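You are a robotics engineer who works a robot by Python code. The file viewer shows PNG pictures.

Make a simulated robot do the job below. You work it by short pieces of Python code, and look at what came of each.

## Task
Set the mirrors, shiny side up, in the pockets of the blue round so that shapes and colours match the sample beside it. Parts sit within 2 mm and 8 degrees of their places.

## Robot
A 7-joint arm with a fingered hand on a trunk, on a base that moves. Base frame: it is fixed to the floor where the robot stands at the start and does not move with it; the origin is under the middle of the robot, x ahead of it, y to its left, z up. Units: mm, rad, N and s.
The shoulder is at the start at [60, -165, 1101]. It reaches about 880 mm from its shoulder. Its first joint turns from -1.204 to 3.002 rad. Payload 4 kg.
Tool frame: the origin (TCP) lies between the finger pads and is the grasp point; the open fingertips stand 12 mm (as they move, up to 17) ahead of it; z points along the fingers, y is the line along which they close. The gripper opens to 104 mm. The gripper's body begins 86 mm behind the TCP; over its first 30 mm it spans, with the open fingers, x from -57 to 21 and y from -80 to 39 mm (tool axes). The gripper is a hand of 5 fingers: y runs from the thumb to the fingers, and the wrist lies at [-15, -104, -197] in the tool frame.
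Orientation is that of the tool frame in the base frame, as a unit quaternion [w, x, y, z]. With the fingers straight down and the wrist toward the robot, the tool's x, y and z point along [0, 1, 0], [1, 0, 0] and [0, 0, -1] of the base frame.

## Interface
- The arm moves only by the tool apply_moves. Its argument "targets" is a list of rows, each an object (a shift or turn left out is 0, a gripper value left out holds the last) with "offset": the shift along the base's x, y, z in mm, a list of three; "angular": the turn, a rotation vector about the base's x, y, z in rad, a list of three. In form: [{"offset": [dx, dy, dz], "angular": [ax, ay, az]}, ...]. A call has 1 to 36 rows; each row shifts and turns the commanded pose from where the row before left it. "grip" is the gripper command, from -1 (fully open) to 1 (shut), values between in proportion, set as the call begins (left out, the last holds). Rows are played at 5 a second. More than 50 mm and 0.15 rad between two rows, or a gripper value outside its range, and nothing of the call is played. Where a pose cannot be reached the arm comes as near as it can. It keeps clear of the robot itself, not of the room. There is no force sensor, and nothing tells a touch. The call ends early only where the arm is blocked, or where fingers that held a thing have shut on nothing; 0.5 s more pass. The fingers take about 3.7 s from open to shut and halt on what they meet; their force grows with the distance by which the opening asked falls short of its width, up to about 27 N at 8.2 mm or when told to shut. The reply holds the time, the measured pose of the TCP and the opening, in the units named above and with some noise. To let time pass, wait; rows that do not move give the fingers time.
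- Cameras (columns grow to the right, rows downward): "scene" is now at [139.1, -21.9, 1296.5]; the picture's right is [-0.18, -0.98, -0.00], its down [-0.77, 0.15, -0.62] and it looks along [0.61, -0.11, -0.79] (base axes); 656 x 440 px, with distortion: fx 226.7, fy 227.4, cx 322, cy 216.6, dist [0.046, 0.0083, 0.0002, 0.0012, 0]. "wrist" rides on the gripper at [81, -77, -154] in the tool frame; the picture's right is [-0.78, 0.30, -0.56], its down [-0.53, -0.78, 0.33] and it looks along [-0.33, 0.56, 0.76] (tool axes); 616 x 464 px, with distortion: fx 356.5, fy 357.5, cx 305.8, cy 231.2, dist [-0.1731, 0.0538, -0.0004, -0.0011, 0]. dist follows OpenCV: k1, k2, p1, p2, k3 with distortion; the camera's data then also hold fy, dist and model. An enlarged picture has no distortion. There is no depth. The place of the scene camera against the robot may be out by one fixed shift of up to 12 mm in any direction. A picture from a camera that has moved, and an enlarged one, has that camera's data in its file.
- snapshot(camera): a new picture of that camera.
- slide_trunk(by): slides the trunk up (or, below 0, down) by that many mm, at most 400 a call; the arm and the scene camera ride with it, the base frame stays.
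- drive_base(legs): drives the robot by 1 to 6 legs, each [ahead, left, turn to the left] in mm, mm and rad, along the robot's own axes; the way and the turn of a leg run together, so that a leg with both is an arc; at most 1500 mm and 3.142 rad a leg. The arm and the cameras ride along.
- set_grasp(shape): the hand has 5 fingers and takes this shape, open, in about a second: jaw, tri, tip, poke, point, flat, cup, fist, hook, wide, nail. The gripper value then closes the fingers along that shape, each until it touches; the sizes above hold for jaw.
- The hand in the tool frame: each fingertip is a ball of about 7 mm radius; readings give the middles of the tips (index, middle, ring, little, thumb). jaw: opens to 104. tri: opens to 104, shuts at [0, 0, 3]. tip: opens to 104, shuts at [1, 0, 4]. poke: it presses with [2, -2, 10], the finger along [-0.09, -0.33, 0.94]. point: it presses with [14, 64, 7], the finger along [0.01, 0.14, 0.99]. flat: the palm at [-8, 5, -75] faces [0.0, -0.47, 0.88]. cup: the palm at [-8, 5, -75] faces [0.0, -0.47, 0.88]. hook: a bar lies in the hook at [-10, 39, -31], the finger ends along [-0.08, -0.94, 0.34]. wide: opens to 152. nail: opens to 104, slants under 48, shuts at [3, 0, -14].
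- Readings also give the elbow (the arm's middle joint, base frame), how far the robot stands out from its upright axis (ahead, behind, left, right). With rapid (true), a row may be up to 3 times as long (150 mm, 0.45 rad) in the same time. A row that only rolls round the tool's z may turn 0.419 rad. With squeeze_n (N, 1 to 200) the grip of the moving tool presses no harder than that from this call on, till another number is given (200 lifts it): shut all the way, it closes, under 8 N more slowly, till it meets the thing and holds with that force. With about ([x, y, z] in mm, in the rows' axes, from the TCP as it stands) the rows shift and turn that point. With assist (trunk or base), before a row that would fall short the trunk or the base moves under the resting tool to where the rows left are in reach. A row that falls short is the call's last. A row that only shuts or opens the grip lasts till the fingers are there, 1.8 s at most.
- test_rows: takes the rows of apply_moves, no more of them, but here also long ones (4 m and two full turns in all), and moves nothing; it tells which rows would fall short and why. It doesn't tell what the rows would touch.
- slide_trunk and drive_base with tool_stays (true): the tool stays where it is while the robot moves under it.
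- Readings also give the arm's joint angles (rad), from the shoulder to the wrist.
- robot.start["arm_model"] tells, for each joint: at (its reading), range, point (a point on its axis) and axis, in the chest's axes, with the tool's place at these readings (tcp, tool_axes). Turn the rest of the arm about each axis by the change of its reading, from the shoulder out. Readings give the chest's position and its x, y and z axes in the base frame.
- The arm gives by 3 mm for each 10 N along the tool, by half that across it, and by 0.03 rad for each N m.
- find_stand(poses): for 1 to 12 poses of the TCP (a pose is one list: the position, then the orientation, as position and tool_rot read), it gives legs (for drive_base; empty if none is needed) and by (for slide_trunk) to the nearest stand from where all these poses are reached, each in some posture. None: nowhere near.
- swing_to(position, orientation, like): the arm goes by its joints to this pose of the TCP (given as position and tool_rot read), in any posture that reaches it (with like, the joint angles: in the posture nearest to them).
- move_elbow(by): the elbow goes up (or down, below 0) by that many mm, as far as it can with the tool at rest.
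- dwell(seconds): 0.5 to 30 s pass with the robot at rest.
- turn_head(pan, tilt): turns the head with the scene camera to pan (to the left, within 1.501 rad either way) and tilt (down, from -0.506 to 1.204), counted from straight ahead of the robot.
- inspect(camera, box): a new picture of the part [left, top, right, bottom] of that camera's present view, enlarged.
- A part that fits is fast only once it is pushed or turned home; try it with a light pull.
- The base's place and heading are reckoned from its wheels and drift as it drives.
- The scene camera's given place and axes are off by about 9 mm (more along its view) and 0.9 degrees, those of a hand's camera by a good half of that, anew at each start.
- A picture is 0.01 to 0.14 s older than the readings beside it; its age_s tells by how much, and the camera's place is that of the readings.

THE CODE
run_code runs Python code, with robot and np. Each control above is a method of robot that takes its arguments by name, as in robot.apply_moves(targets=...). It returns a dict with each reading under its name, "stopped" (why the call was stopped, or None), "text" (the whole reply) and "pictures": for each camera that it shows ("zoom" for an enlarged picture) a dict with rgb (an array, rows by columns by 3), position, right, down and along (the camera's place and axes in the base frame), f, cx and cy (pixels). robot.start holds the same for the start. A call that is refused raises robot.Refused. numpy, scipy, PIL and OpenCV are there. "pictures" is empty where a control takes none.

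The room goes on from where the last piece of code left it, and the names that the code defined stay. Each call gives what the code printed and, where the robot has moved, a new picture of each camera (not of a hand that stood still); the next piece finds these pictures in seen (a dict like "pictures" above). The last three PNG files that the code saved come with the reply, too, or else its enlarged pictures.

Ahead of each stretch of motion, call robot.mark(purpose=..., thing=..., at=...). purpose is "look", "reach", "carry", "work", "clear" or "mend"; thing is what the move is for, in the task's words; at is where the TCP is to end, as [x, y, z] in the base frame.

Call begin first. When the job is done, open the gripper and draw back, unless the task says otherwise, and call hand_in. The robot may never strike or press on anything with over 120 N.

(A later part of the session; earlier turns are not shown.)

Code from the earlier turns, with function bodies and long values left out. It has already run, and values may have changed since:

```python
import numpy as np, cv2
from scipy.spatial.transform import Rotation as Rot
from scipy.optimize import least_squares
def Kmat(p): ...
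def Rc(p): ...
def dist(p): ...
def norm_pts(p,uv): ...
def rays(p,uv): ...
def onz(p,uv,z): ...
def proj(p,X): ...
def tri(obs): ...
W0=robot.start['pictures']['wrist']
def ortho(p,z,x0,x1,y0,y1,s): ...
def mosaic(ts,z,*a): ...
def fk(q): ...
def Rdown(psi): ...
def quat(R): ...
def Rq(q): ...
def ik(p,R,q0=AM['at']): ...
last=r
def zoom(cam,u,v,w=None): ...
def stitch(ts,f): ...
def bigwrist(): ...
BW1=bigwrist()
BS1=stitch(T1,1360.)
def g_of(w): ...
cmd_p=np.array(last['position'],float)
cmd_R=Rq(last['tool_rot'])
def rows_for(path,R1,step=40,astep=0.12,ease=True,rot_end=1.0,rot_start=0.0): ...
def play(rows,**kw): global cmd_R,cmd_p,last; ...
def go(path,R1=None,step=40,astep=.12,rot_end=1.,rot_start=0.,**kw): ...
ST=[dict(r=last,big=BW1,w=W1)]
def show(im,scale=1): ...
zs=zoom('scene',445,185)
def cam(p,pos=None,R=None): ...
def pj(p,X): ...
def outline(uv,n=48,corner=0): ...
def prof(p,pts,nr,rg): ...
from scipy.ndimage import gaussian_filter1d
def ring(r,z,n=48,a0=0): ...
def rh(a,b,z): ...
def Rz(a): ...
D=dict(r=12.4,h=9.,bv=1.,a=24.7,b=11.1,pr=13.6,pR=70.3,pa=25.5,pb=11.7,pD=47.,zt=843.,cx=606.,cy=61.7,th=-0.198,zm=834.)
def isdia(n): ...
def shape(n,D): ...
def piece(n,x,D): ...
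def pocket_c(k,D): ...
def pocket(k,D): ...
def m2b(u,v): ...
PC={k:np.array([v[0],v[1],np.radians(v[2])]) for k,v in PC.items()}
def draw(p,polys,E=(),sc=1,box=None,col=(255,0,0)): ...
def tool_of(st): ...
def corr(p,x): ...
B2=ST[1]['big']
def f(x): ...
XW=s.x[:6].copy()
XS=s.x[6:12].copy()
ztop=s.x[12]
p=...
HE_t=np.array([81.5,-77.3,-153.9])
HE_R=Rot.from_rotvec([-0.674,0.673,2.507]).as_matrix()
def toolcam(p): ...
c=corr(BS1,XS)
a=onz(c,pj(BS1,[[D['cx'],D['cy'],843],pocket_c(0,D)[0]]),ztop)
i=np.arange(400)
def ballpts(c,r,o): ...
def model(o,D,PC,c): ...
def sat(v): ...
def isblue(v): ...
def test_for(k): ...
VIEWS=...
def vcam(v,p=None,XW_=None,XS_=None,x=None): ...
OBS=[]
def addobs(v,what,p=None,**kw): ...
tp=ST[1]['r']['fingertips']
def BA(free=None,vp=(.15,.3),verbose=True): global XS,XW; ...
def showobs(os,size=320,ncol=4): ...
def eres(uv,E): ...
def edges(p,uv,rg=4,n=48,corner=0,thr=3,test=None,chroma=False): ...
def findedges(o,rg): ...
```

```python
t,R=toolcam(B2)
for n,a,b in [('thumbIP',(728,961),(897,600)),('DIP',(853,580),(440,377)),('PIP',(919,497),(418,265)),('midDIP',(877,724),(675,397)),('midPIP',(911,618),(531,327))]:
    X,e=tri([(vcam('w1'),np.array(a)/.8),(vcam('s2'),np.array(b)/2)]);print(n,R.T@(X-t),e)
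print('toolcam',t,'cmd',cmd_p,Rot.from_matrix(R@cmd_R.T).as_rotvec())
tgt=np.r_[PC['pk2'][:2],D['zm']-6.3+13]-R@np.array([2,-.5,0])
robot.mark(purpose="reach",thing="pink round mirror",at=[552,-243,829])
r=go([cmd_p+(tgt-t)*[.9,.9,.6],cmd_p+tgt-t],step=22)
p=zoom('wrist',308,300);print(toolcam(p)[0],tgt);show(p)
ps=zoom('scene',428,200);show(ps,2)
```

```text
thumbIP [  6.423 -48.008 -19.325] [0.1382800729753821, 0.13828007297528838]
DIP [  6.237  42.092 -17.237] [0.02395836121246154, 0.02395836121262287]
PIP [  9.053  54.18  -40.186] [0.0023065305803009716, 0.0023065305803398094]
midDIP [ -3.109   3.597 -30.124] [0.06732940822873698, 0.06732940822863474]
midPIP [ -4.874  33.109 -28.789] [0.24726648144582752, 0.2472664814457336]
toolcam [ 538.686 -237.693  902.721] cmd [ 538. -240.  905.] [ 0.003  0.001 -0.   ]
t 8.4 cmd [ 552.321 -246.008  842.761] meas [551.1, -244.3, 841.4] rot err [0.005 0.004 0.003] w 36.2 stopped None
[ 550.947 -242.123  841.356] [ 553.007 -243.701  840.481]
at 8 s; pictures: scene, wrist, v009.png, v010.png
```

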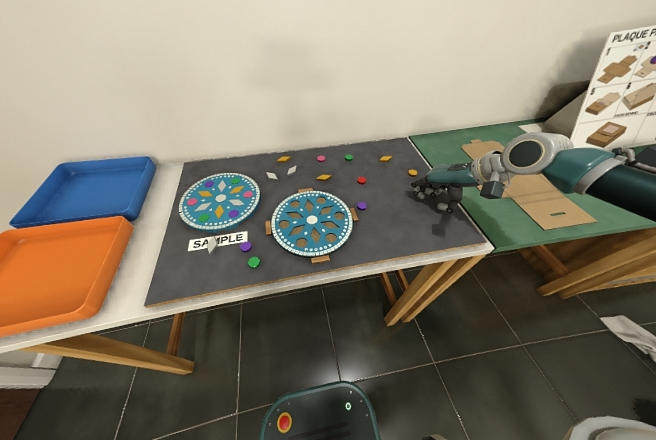

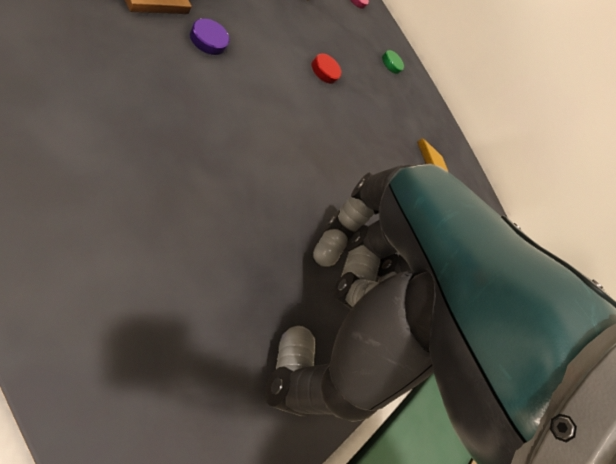

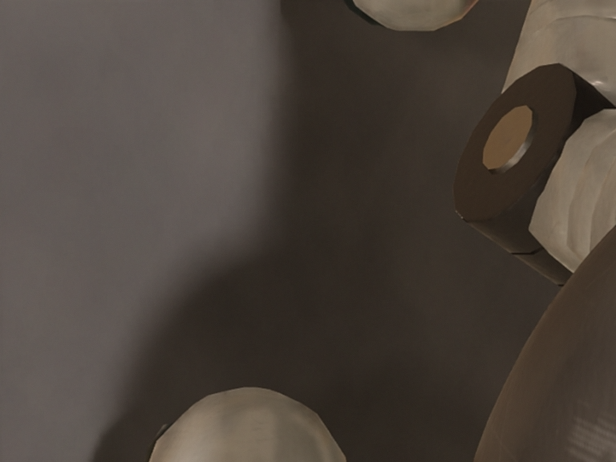

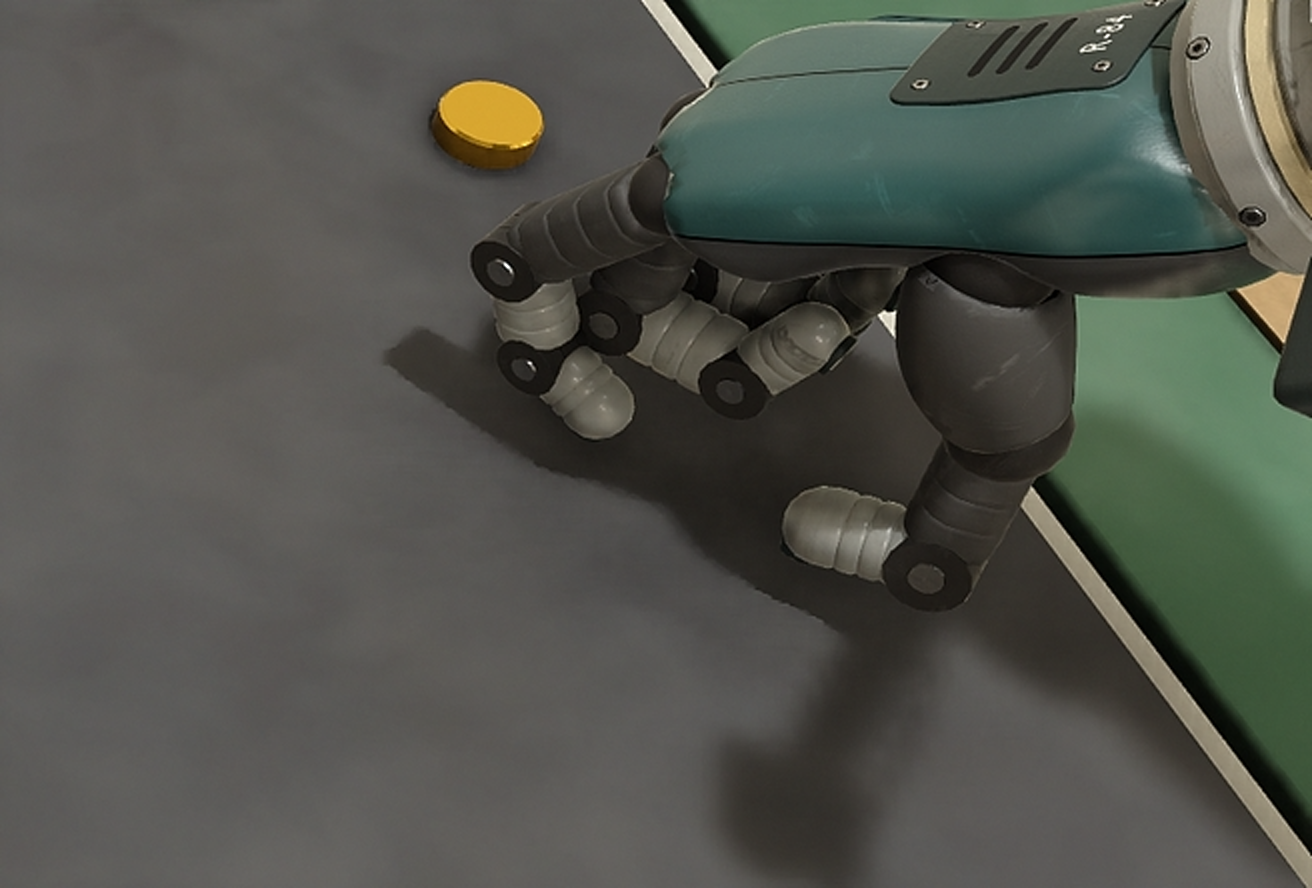

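```python
print(last['text'])
ST.append(dict(r=last,big=bigwrist(),w=seen['wrist'],s=seen['scene'],sz=ps))
ts=[zoom('scene',u,v,230) for v in (77,220,363) for u in (115,328,541)]
BS=stitch(ts,640.);show(BS);show(ST[-1]['big'],.7)
```

```text
time_s: 8.4
position: [551.1, -244.3, 841.4]
tool_rot: [-0.003, 0.536, 0.844, 0.001]
width: 36.2
shape: nail
fingertips: [[2.1, 25.4, -14.1], [-9.0, -4.2, -47.2], [-24.8, -7.3, -55.0], [-36.8, -7.9, -61.5], [0.9, -26.3, -15.6]]
joint angles: [1.127, 1.484, -1.272, 1.745, 1.812, -0.852, -0.515]
elbow: [142.1, -296.5, 1086.6]
joints allow a turn about the tool's z of: [3.142, -2.618]
trunk travel left (down, up): [-596.0, 314.0]
robot x, y, heading: [140.9, 216.1, -0.21]
stands out: [550.0, 240.0, 240.0, 566.0]
chest position: [142.1, 212.7, 1102.3]
chest axes: [[0.9791, -0.2032, -0.0016], [0.2032, 0.9791, 0.0041], [0.0007, -0.0043, 1.0]]
head pan, tilt: [-0.185, 0.906]
at 8 s; pictures: v011.png, v012.png
```

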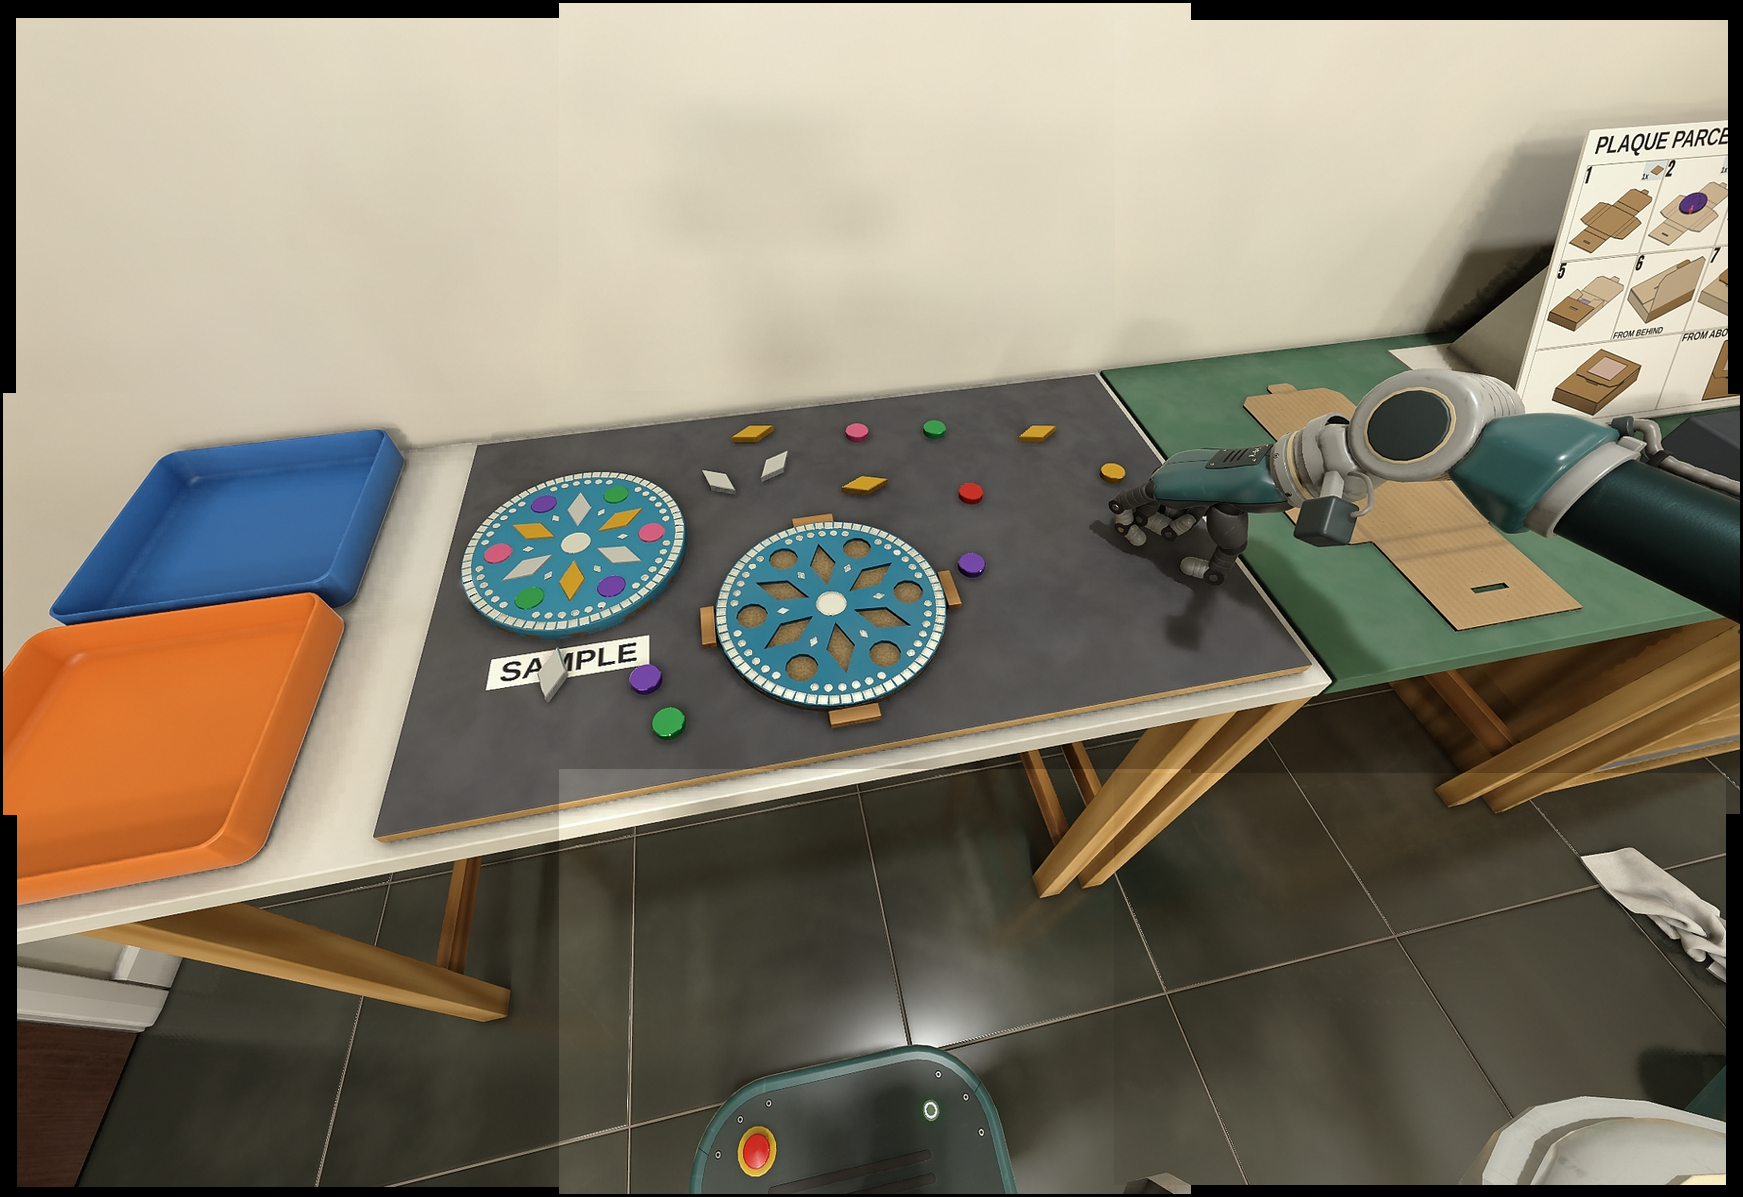

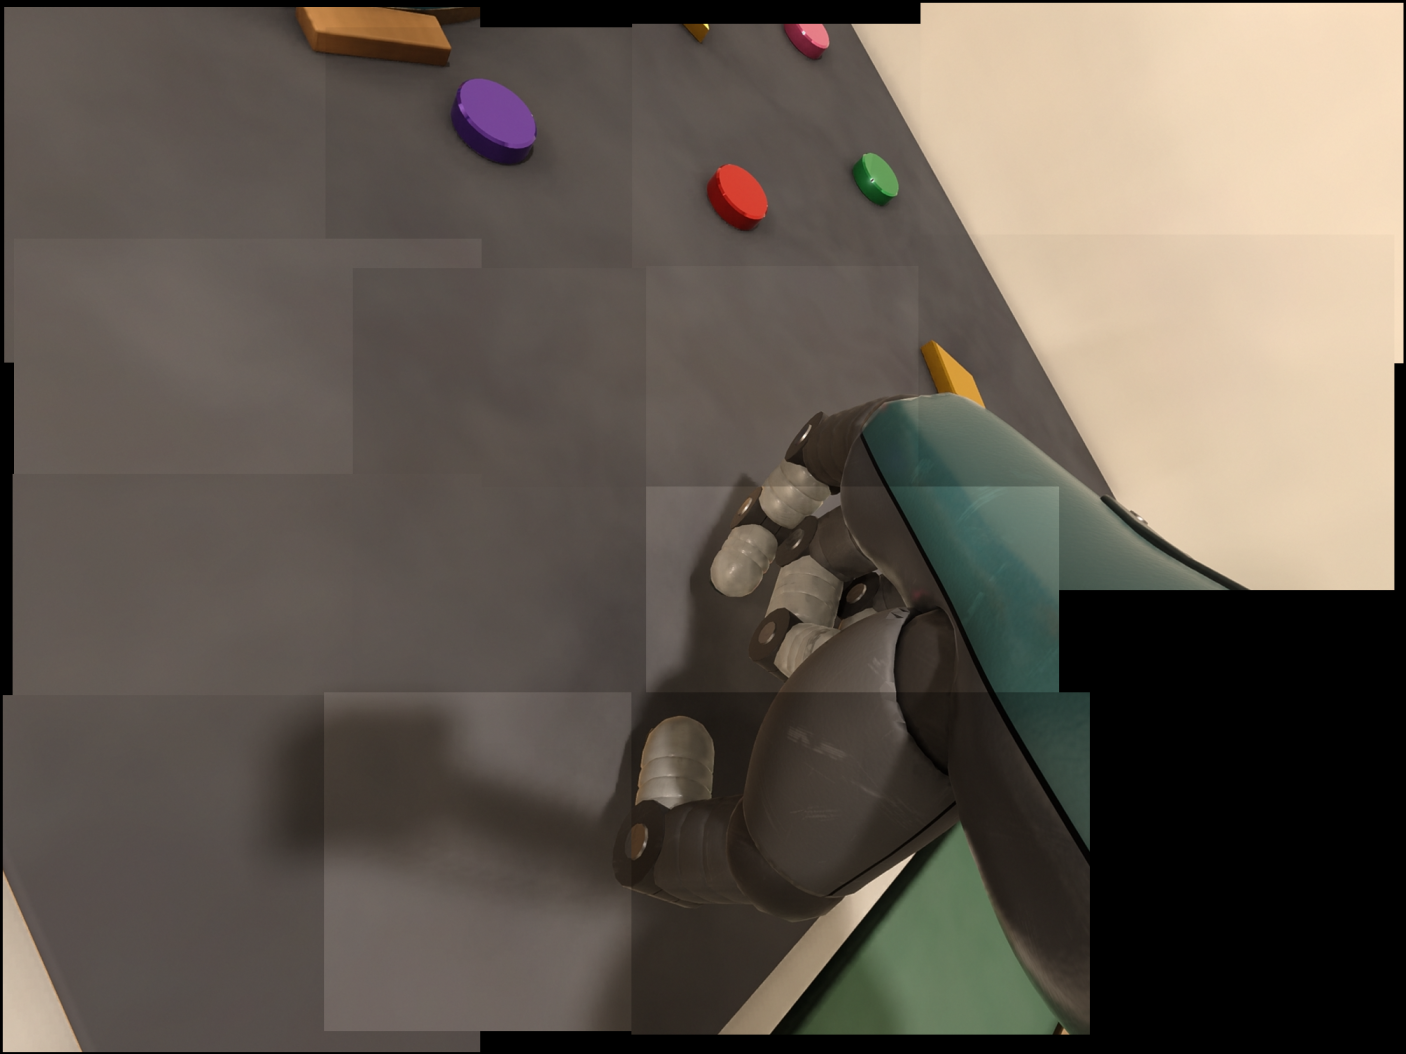

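```python
B3=ST[-1]['big']
a=ortho(corr(stitch([ps,zoom('scene',450,185)],1400.),XS),838,460,700,-400,-160,3)[0]
b=ortho(corr(B3,XW),838,460,700,-400,-160,3)[0]
for im in(a,b): cv2.circle(im,(int((-160-PC['pk2'][1])*3),int((700-PC['pk2'][0])*3)),37,(255,0,255),1)
show(np.hstack([a,b]))
a=zoom('scene',440,190,50)['rgb'];b=zoom('wrist',370,260)['rgb'][:444]
show(np.clip(np.hstack([a,b])*1.7,0,255))
```

```text
at 8 s; pictures: v013.png, v014.png
```

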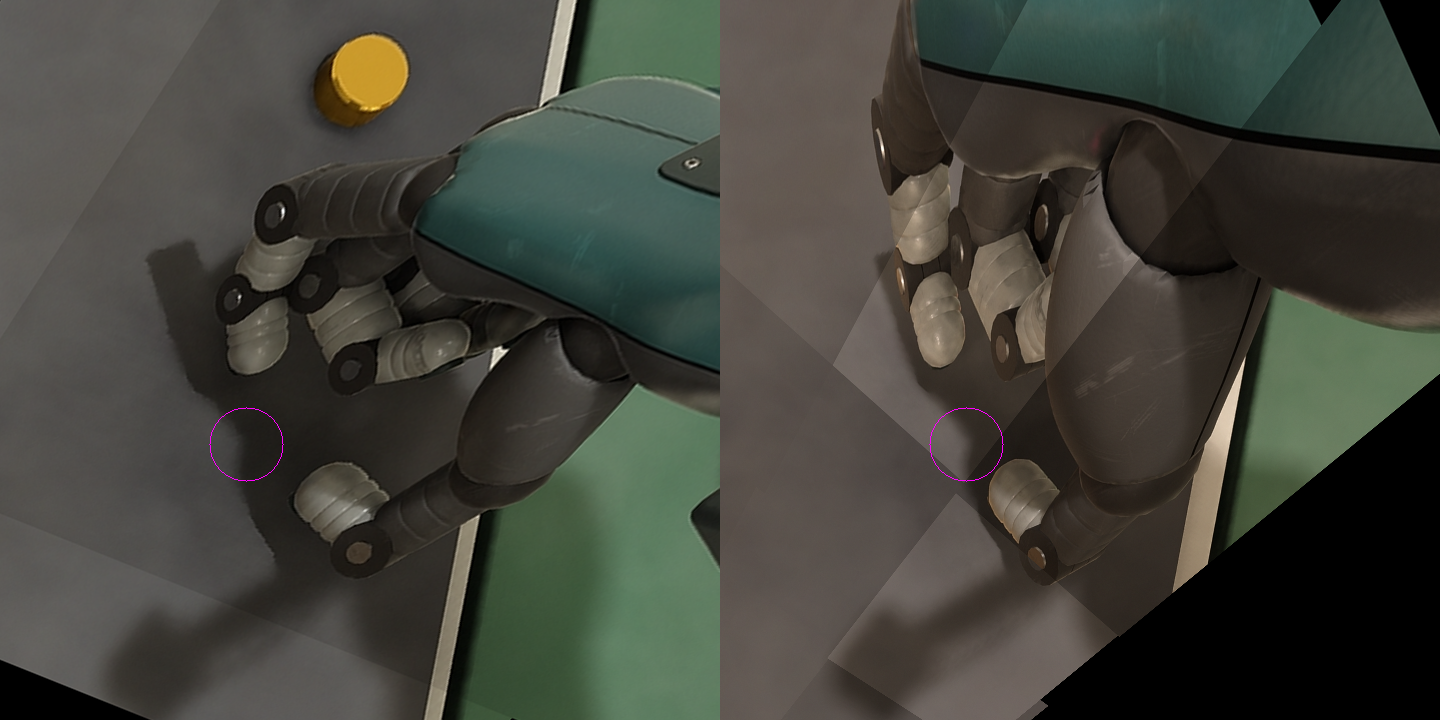

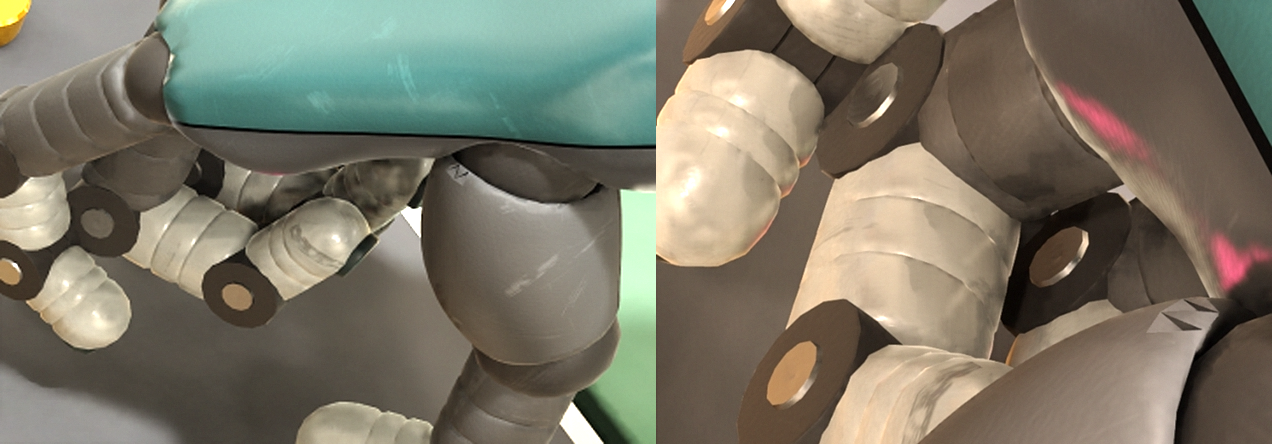

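```python
robot.mark(purpose="look",thing="pink round mirror",at=[551,-244,900])
r=go([cmd_p+[0,0,60]],step=25)
ps4=zoom('scene',440,195);show(ps4,2)
```

```text
t 9.5 cmd [ 552.321 -246.008  902.761] meas [553.3, -244.6, 901.9] rot err [0.004 0.002 0.003] w 36.2 stopped None
at 10 s; pictures: scene, wrist, v015.png
```

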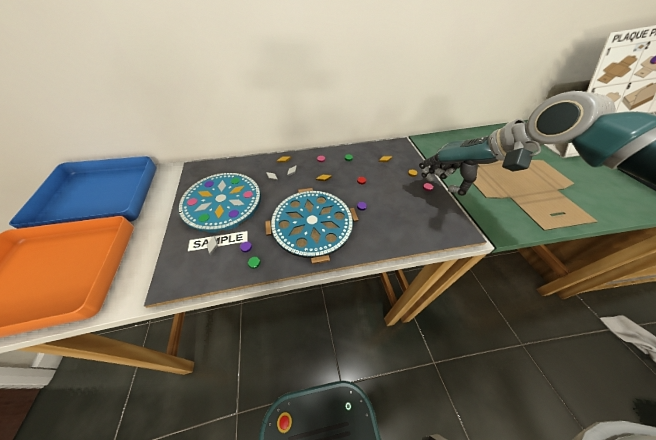

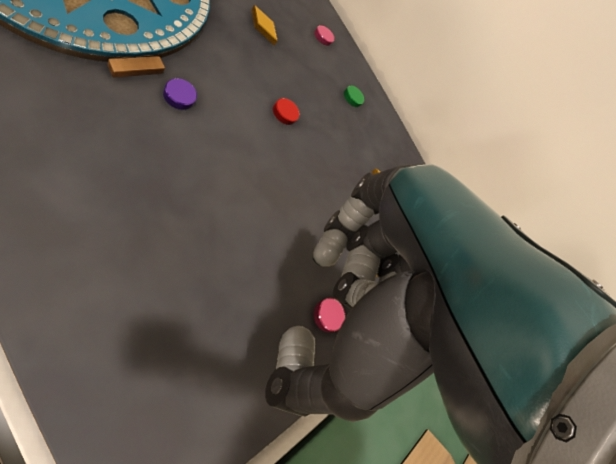

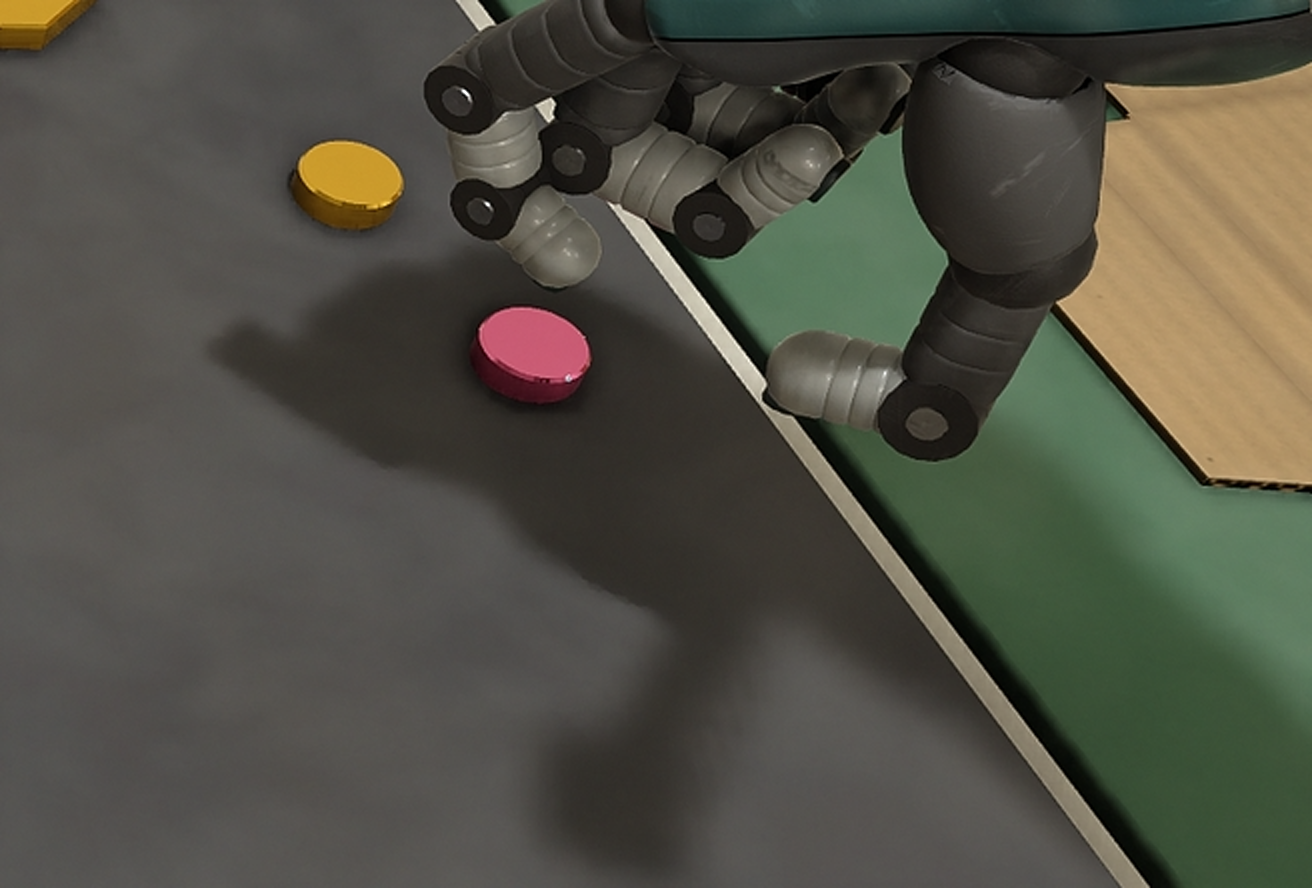

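```python
B4=bigwrist();ST.append(dict(r=last,big=B4))
PC['pkB']=np.r_[onz(corr(ps4,XS),[534/2,343/2],D['zm']+D['h'])[0,:2],0]
for v,p,k in [('w2',B3,'w'),('w3',B4,'w'),('s4',ps4,'s')]: VIEWS[v]=dict(p=p,kind=k,x=np.zeros(6))
n0=len(OBS)
for n in ['pu2','red','g2']: addobs('w2',n)
for n in ['pkB','pu2','red','g2','pk1','G2',3]: addobs('w3',n)
for n in ['pkB','gold']: addobs('s4',n)
for it,rg in enumerate([9,5,2.5]):
    for o in OBS[n0:]: findedges(o,rg)
    BA(verbose=it==2,vp=(.4,.6))
print(PC['pkB'],PC['pk2'],toolcam(B4)[0])
```

```text
XW [ 4.36  -0.422  1.625  2.06  -4.065 -3.237] [0.997 0.902 1.135 1.879 1.158 2.285] 
XS [ -5.332  -3.479   4.678   6.055   1.093 -11.544]
{'r': (12.424, 0.04), 'h': (7.653, 0.14), 'bv': (0.888, 0.17), 'a': (25.083, 0.13), 'b': (11.32, 0.11), 'pr': (13.592, 0.04), 'pR': (70.455, 0.19), 'pa': (26.48, 0.21), 'pb': (12.196, 0.1), 'pD': (47.308, 0.15), 'zt': (843.478, 1.26), 'cx': (614.956, 1.02), 'cy': (62.808, 0.95), 'th': (-0.183, 0.0), 'zm': (833.971, 1.26), 'ri': (7.198, 0.18), 'rt': (7.844, 0.17), 'fx': (0.546, 0.87), 'fy': (-0.35, 0.96), 'fz': (0.096, 1.14)}
s1 [ 0.04  -0.008 -0.015  0.022  0.054  0.003]
w0 [ 0.02  -0.04  -0.004 -0.37  -0.13   0.456]
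w1 [-0.187 -0.312  0.018  0.448 -0.659 -1.116]
s2 [-0.051  0.004  0.001  0.033 -0.037 -0.003]
w2 [ 0.299  0.463  0.212 -0.483  0.233  0.349]
w3 [-0.089 -0.114 -0.211  0.412  0.53   0.309]
s4 [ 0.001 -0.003  0.022 -0.041 -0.013 -0.028]
[('s1', 'S1', 25, 0.63), ('s1', 'pu1', 47, 0.13), ('s1', 'g1', 47, 0.14), ('s1', 'S2', 36, 0.46), ('s1', 'S3', 32, 0.12), ('s1', 'G1', 38, 0.05), ('s1', 'G2', 38, 0.06), ('s1', 'pk1', 47, 0.11), ('s1', 'g2', 48, 0.08), ('s1', 'G3', 35, 0.06), ('s1', 'pu2', 45, 0.12), ('s1', 'pk2', 47, 0.18), ('s1', 'red', 47, 0.08), ('s1', 'gold', 46, 0.09), ('s1', 0, 37, 0.03), ('s1', 1, 48, 0.06), ('s1', 2, 36, 0.05), ('s1', 3, 48, 0.05), ('s1', 4, 36, 0.03), ('s1', 5, 48, 0.08), ('s1', 6, 38, 0.06), ('s1', 7, 48, 0.05), ('s1', 8, 36, 0.04), ('s1', 9, 48, 0.05), ('s1', 10, 36, 0.04), ('s1', 11, 48, 0.06), ('w0', 'pk2', 47, 0.14), ('w0', 'gold', 45, 0.12), ('w0', 'G3', 39, 0.07), ('w0', 'red', 47, 0.09), ('w0', 'g2', 48, 0.08), ('w0', 'pu2', 47, 0.16), ('w1', 'pk2', 27, 0.22), ('w1', 'pu2', 46, 0.24), ('w1', 'red', 47, 0.08), ('w1', 'g2', 47, 0.1), ('w1', 'pk1', 48, 0.08), ('w1', 'G2', 34, 0.09), ('w1', 3, 48, 0.06), ('w1', 2, 22, 0.06), ('s2', 'pk2', 45, 0.11), ('s2', 'gold', 47, 0.05), ('w1', 'ri', 13, 0.52), ('w1', 'rt', 21, 0.16), ('s2', 'ri', 20, 0.17), ('s2', 'rt', 13, 0.55), ('w2', 'pu2', 47, 0.17), ('w2', 'red', 47, 0.14), ('w2', 'g2', 48, 0.14), ('w3', 'pkB', 17, 0.24), ('w3', 'pu2', 46, 0.2), ('w3', 'red', 47, 0.13), ('w3', 'g2', 48, 0.11), ('w3', 'pk1', 46, 0.13), ('w3', 'G2', 36, 0.09), ('w3', 3, 48, 0.06), ('s4', 'pkB', 46, 0.08), ('s4', 'gold', 46, 0.09)]
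[ 607.684 -284.716   -0.303] [ 551.337 -241.994   -0.077] [ 552.294 -243.548  902.027]
at 10 s; pictures: 143_zoom.png, 144_zoom.png, 145_zoom.png
```

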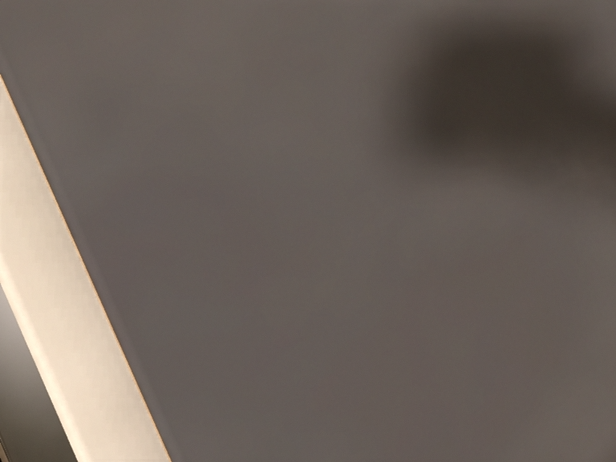

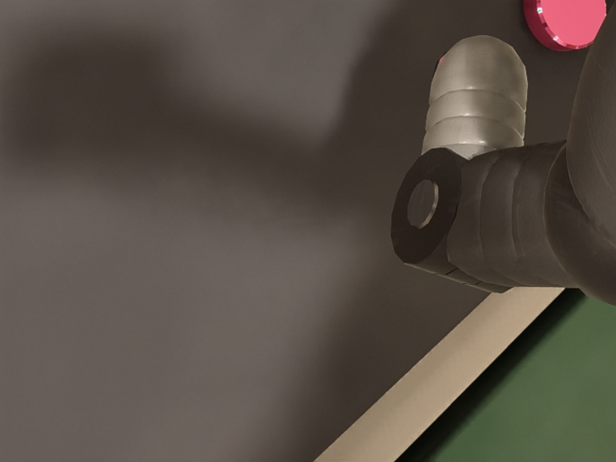

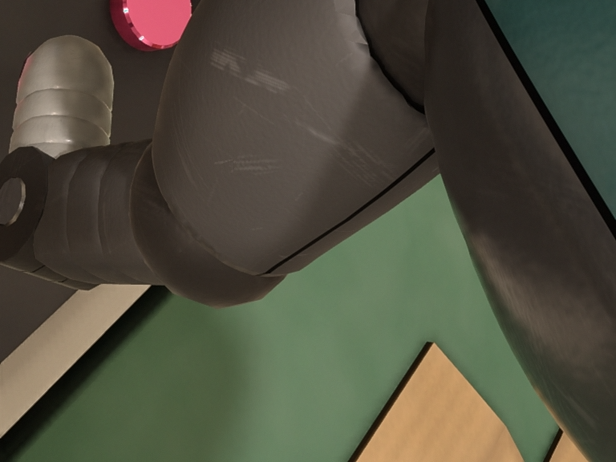

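```python
GC=np.array([2.2,-.6,0]);ZN=6.3
R1=Rdown(np.radians(33))
tgt=np.r_[PC['pkB'][:2],D['zm']-ZN+13]-R1@GC
robot.mark(purpose="reach",thing="pink round mirror",at=[609,-286,829])
off=np.array([-1.,3.,-1.4])
r=go([tgt-off+[0,0,22],tgt-off],R1,step=25)
p=zoom('wrist',308,300,170);print(toolcam(p)[0],tgt)
ps=zoom('scene',432,186,70);show(np.hstack([p['rgb'][:444],ps['rgb']]))
```

```text
t 10.9 cmd [ 610.385 -289.234  842.071] meas [611.6, -286.5, 842.0] rot err [ 0.004 -0.005  0.003] w 36.2 stopped None
[ 610.173 -286.377  841.27 ] [ 609.385 -286.234  840.671]
at 11 s; pictures: scene, wrist, v016.png
```

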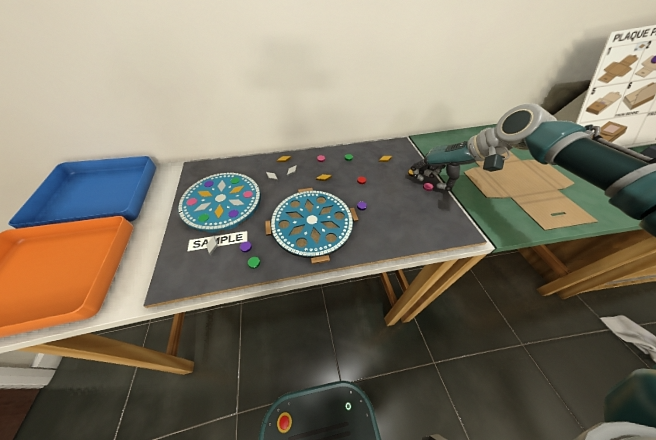

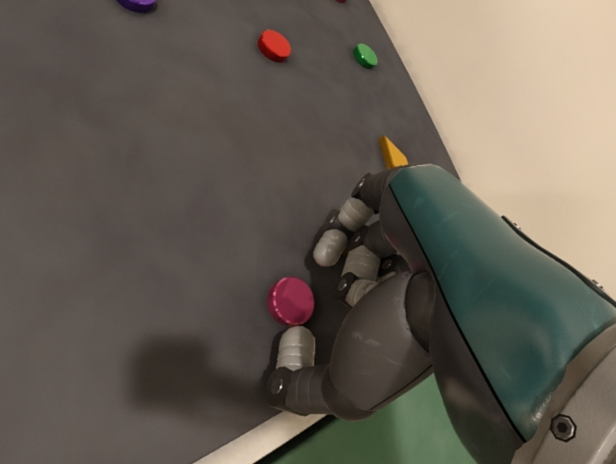

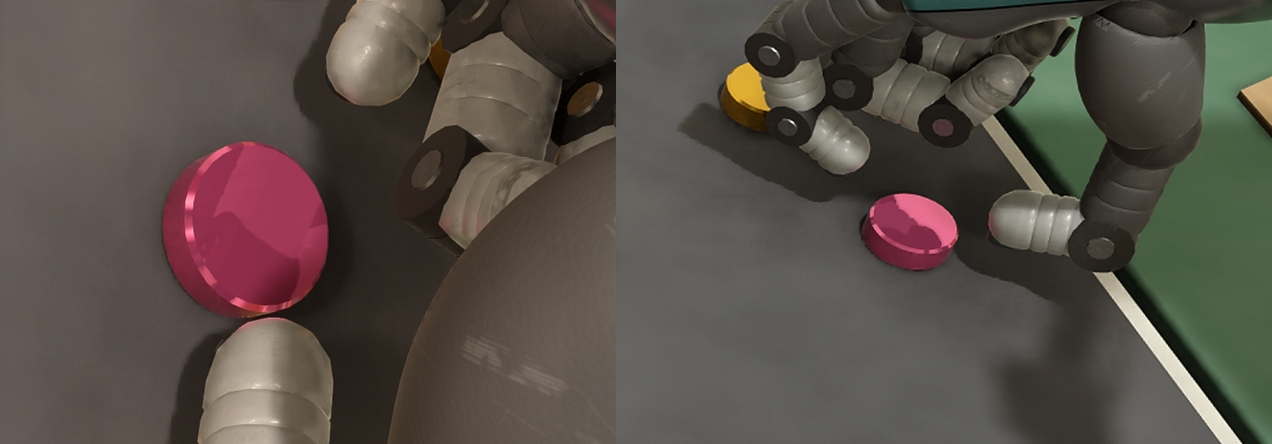

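```python
def wpx(X,pw=None):
    w=cam(W0,pw['position'],Rc(pw));return proj(corr(w,XW),X)
VIEWS['w5']=dict(p=p,kind='w',x=np.zeros(6));VIEWS['s5']=dict(p=ps,kind='s',x=np.zeros(6));P5=p
n0=len(OBS);addobs('w5','pkB');addobs('s5','pkB')
q=zoom('wrist',320,55,170)
for n in['red','g2']:addobs('w5',n,q)
addobs('w5',('rt',tp[4]),tool=toolcam(p),arc=(-80,80));addobs('s5',('ri',tp[0]),tool=toolcam(p),arc=(25,75))
for it,rg in enumerate([7,3]):
    for o in OBS[n0:]: findedges(o,rg)
    BA(verbose=False,vp=(.4,.6))
print(XW,{k:round(float(v),2) for k,v in D.items()},VIEWS['w5']['x'],PC['pkB'])
def toolv(v):
    c=vcam(v);c0=corr(cam(c,HE_t,HE_R),XW);R=Rc(c)@Rc(c0).T;return c['position']-R@c0['position'],R
t,R=toolv('w5');print('piece bottom in tool',R.T@(np.r_[PC['pkB'][:2],D['zm']]-t))
for n,a,b in [('idx',(370,62),(843-616,149)),('thumb',(270,378),(1024-616,220))]:
    X,e=tri([(vcam('w5'),a),(vcam('s5'),b)]);print(n,R.T@(X-t),e)
t,R=toolv('w1');c=vcam('s2')
for n,u,xs in [('thumb nail',(731,570),(3,5,7)),('index nail',(516,462),(4,6,8))]:
    o=R.T@(c['position']-t);d=R.T@rays(c,np.array(u)/2)[0]
    print(n,[o+d*(x-o[0])/d[0] for x in xs])
a=zoom('wrist',328,250,40)['rgb'];b=zoom('wrist',293,342,50)['rgb']
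show(np.clip(np.hstack([a,b])*1.4,0,255),.7)
```

```text
[ 4.277 -0.09   1.722  1.079 -3.299 -1.455] {'r': 12.44, 'h': 7.63, 'bv': 0.91, 'a': 25.08, 'b': 11.34, 'pr': 13.58, 'pR': 70.41, 'pa': 26.46, 'pb': 12.19, 'pD': 47.28, 'zt': 843.59, 'cx': 615.22, 'cy': 61.95, 'th': -0.19, 'zm': 834.12, 'ri': 7.18, 'rt': 7.8, 'fx': 0.27, 'fy': -0.8, 'fz': 0.09} [-0.132 -0.155  0.432  0.115 -0.064 -0.101] [ 607.106 -285.299   -0.401]
piece bottom in tool [ 2.52  -2.353  6.795]
idx [ -0.027  24.476 -12.528] [0.16452978411402072, 0.16452978411387972]
thumb [  1.709 -27.777 -15.581] [0.7117937247897207, 0.7117937247897331]
thumb nail [array([  3.   , -22.436,  -5.947]), array([  5.   , -22.586,  -7.563]), array([  7.   , -22.736,  -9.179])]
index nail [array([ 4.   , 21.291, -6.176]), array([ 6.   , 20.957, -7.794]), array([ 8.   , 20.622, -9.413])]
at 11 s; pictures: v017.png
```

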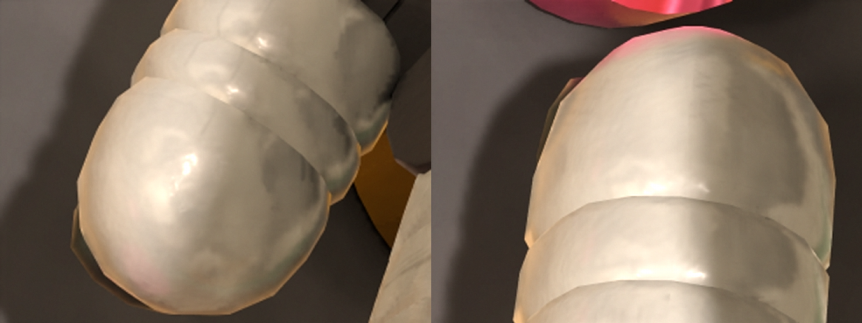

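```python
t,R=toolv('w5')
r=go([cmd_p+R@np.array([.8,-.9,0])+[0,0,-13.2]],step=6,squeeze_n=5)
print(r['fingertips'][0],r['fingertips'][4])
p=zoom('wrist',308,300,170);ps=zoom('scene',432,186,70);show(np.hstack([p['rgb'][:444],ps['rgb']]))
C0=lambda p: corr(cam(p,HE_t,HE_R),XW)   # wrist picture in tool frame
def rob(r,s=.6): return np.sign(r)*np.sqrt(np.log1p((r/s)**2))*s
def fit_tool(p,n,x0,tilt=False,rgs=(14,7,3,2.5),zs_=None,ts=.15):
    "pose of a part in the tool frame: x,y,z(bottom),yaw,tiltx,tilty"
    c=C0(p);S=shape(n,D)*[1,1,-1];x=np.array(x0,float);xi=x.copy()
    def M(x): return (S+[0,0,D['h']/2])@Rz(x[3]).T@Rot.from_rotvec([x[4],x[5],0]).as_matrix().T+x[:3]-[0,0,D['h']/2]
    for rg in rgs:
        E=edges(c,pj(c,M(x)),rg,96,.08 if isdia(n) else 0,thr=1.5,test=(lambda a,b:(sat(a)>.42)&(sat(b)<sat(a)-.12)) if n[0]!='S' else None,chroma=n[0]!='S')
        tw=ts if tilt else .002
        s=least_squares(lambda x:np.r_[rob(eres(pj(c,M(x)),E),max(.6,rg/5)),(x-xi)/[30,30,zs_ or 30,3,tw,tw]],x,x_scale=[1,1,1,.05,.05,.05]);x=s.x
    return x,draw(c,[pj(c,M(x))],[E]),len(E[0]),np.median(abs(eres(pj(c,M(x)),E)))
x,im,ne,e=fit_tool(p,'pk',[1.7,-1.4,-6.3,0,0,0]);print(x,ne,e,toolcam(p)[0])
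print(fit_tool(P5,'pk',[2.5,-2.3,6.8,0,0,0])[0])
```

```text
t 11.9 cmd [ 609.195 -289.055  828.867] meas [610.8, -285.9, 828.4] rot err [ 0.003 -0.004  0.   ] w 36.2 stopped None
[2.1, 25.4, -14.1] [0.9, -26.3, -15.6]
[ 1.667 -2.704 -6.674  0.151  0.001  0.   ] 92 0.2738660062191798 [ 609.915 -284.437  828.772]
[ 2.725 -2.635  6.217  0.006  0.001  0.   ]
at 12 s; pictures: scene, wrist, v018.png
```

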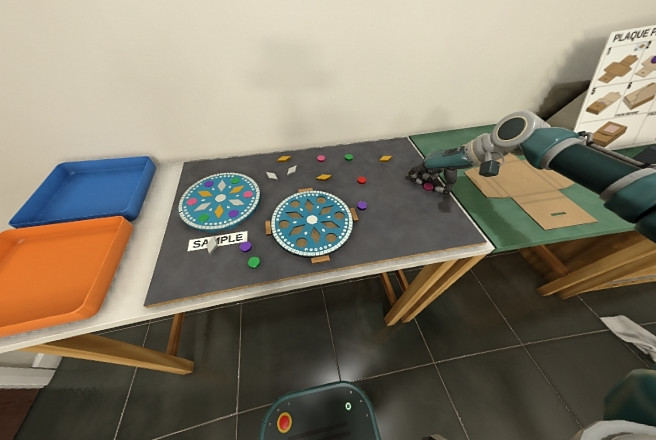

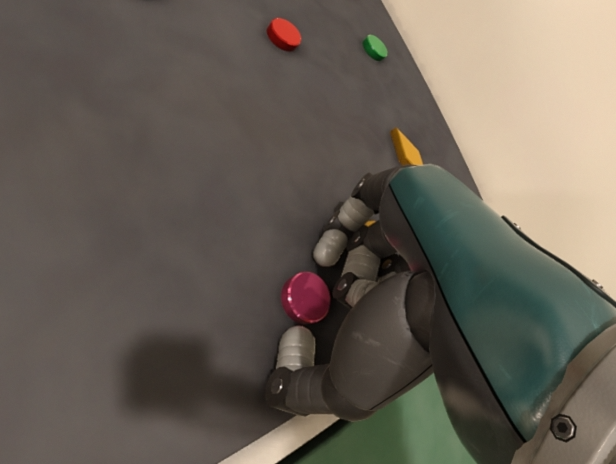

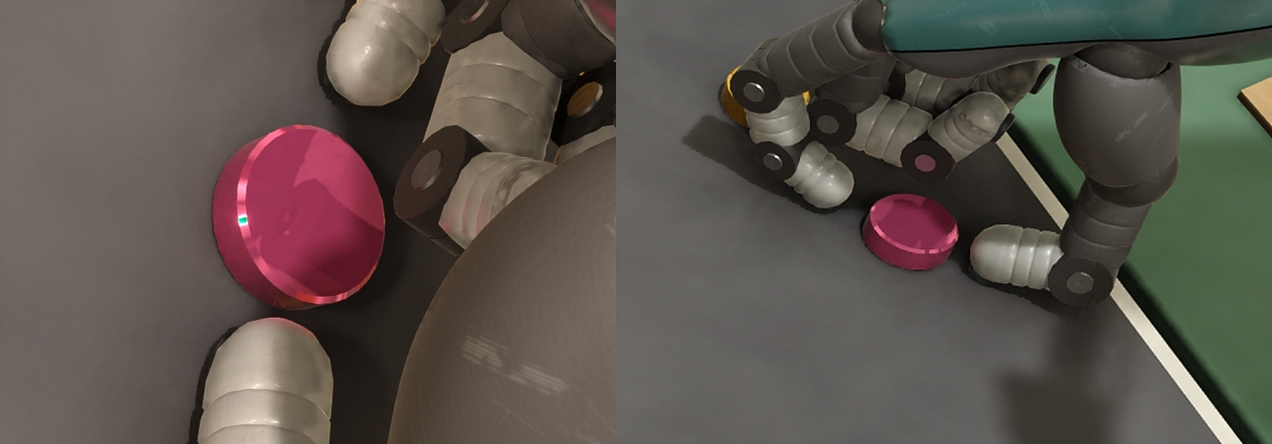

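```python
r=play([{}],grip=1,squeeze_n=5)
print(r['fingertips'][0],r['fingertips'][4])
p=zoom('wrist',308,300,170);ps=zoom('scene',432,186,50)
x,im,ne,e=fit_tool(p,'pk',[1.7,-1.4,-6.3,0,0,0],tilt=True);print(x,ne,e,toolcam(p)[0])
show(np.hstack([im[:444],ps['rgb']]))
```

```text
t 13.4 cmd [ 609.195 -289.055  828.867] meas [610.7, -285.9, 828.9] rot err [-0.    -0.004  0.   ] w 18.3 stopped None
[3.0, 16.4, -12.9] [0.8, -19.3, -14.3]
[ 2.059 -2.462 -6.763  0.009  0.02   0.015] 69 0.16108665292966862 [ 609.878 -284.487  829.226]
at 13 s; pictures: scene, wrist, v019.png
```

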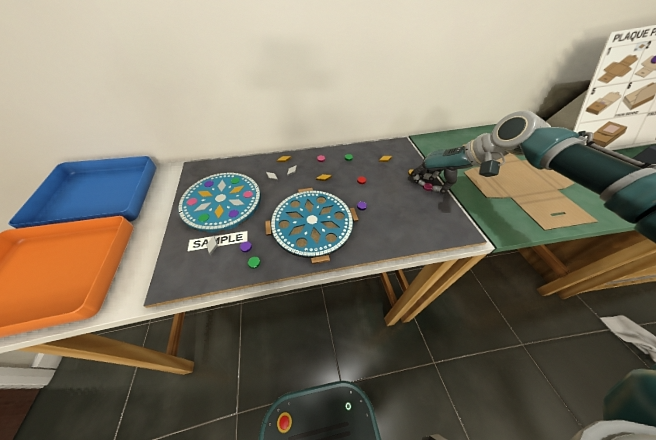

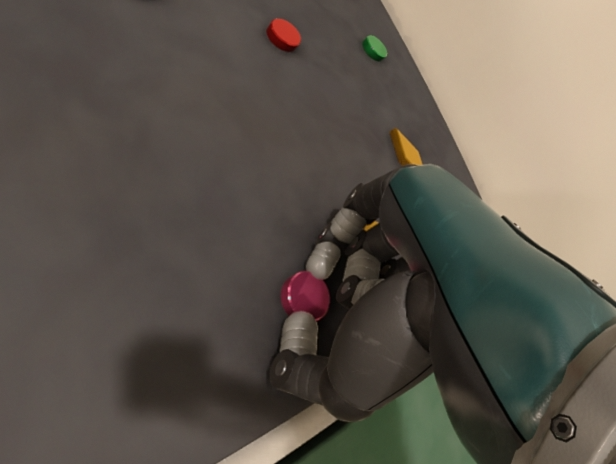

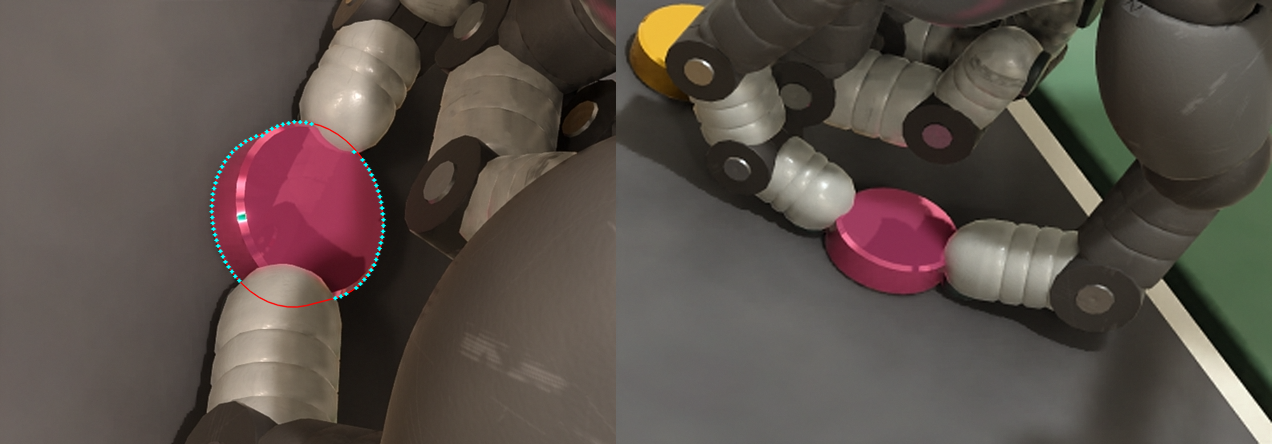

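```python
robot.mark(purpose="carry",thing="pink round mirror",at=[*map(float,pocket_c(3,D)[0][:2]),838])
r=play([dict(offset=[0,0,8])]*4)
print(r['fingertips'][0],r['fingertips'][4])
p=zoom('wrist',308,300,170);ps=zoom('scene',438,180,50)
x,im,ne,e=fit_tool(p,'pk',x,tilt=True);print(x,ne,e,toolcam(p)[0])
show(np.hstack([im[:444],ps['rgb']]))
```

```text
t 14.7 cmd [ 609.195 -289.055  860.867] meas [610.6, -287.1, 859.8] rot err [-0.    -0.004  0.   ] w 17.9 stopped None
[3.0, 16.4, -12.9] [1.6, -19.1, -14.1]
[ 2.023 -2.399 -6.546 -0.05   0.011  0.017] 66 0.1662608525647613 [ 609.832 -286.258  859.313]
at 15 s; pictures: scene, wrist, v020.png
```

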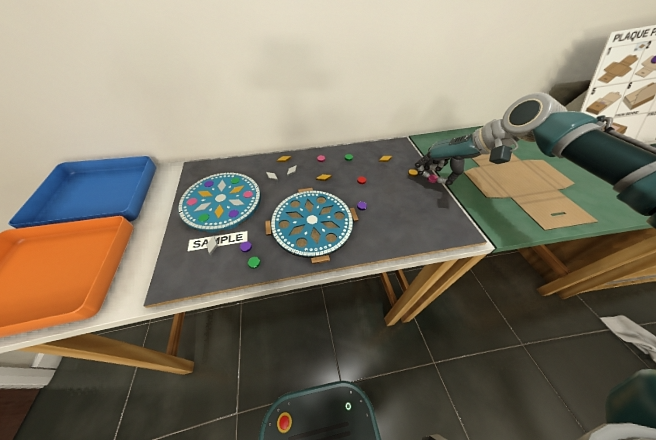

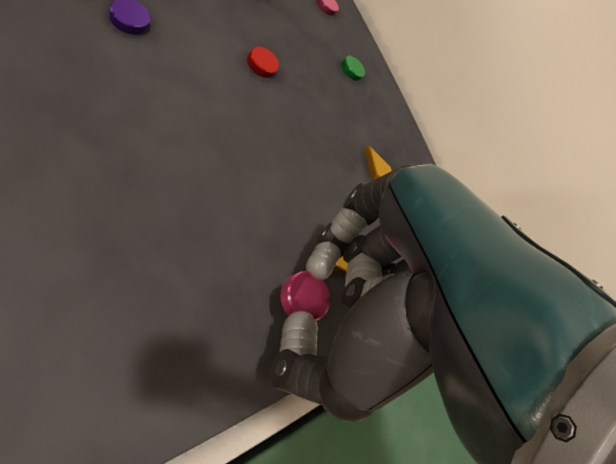

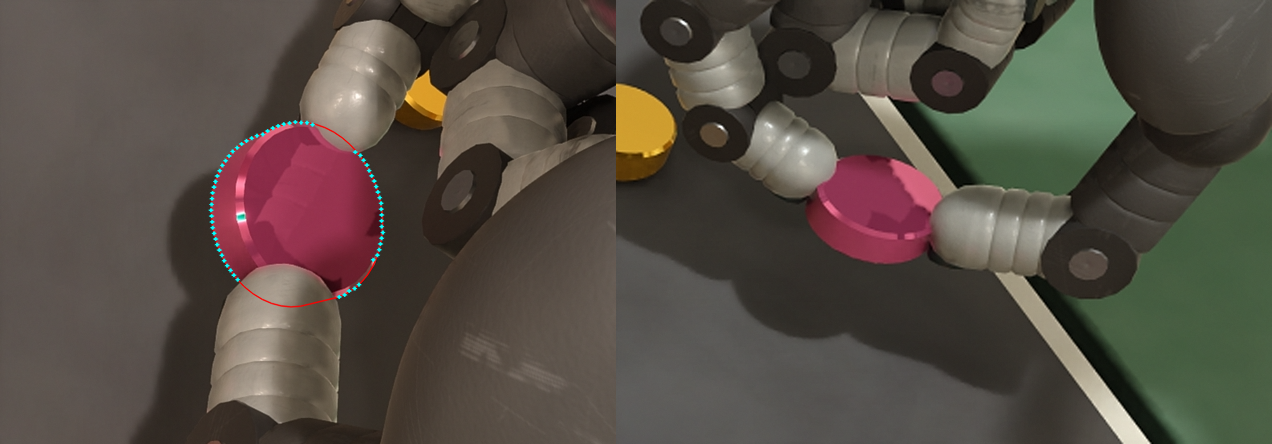

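```python
held=x.copy()
R1=Rdown(np.radians(60))
tgt=pocket_c(3,D)[0]+[0,0,8]-R1@held[:3]
off=np.array([0,3.,-1.])
r=go([cmd_p+[0,20,14],tgt-off+[0,0,26],tgt-off],R1,step=40,rot_end=.85)
print(r['fingertips'][0],r['fingertips'][4],r['joint angles'])
p=zoom('wrist',308,300,170)
x,im,ne,e=fit_tool(p,'pk',x,tilt=True);print(x,ne,e,toolcam(p)[0],tgt)
ps=zoom('scene',338,212)
show(np.hstack([im[:444],ps['rgb']]))
```

```text
t 16.9 cmd [605.17   -9.189 846.044] meas [606.4, -3.9, 846.8] rot err [0.006 0.    0.002] w 17.9 stopped None
[3.0, 16.4, -12.9] [1.6, -19.1, -14.1] [1.244, 1.019, -1.321, 1.861, 1.705, -1.007, -0.522]
[ 2.186 -2.514 -6.787 -0.277  0.009  0.034] 32 0.30103790483568105 [606.306  -2.285 847.389] [605.17   -6.189 845.044]
at 17 s; pictures: scene, wrist, v021.png
```

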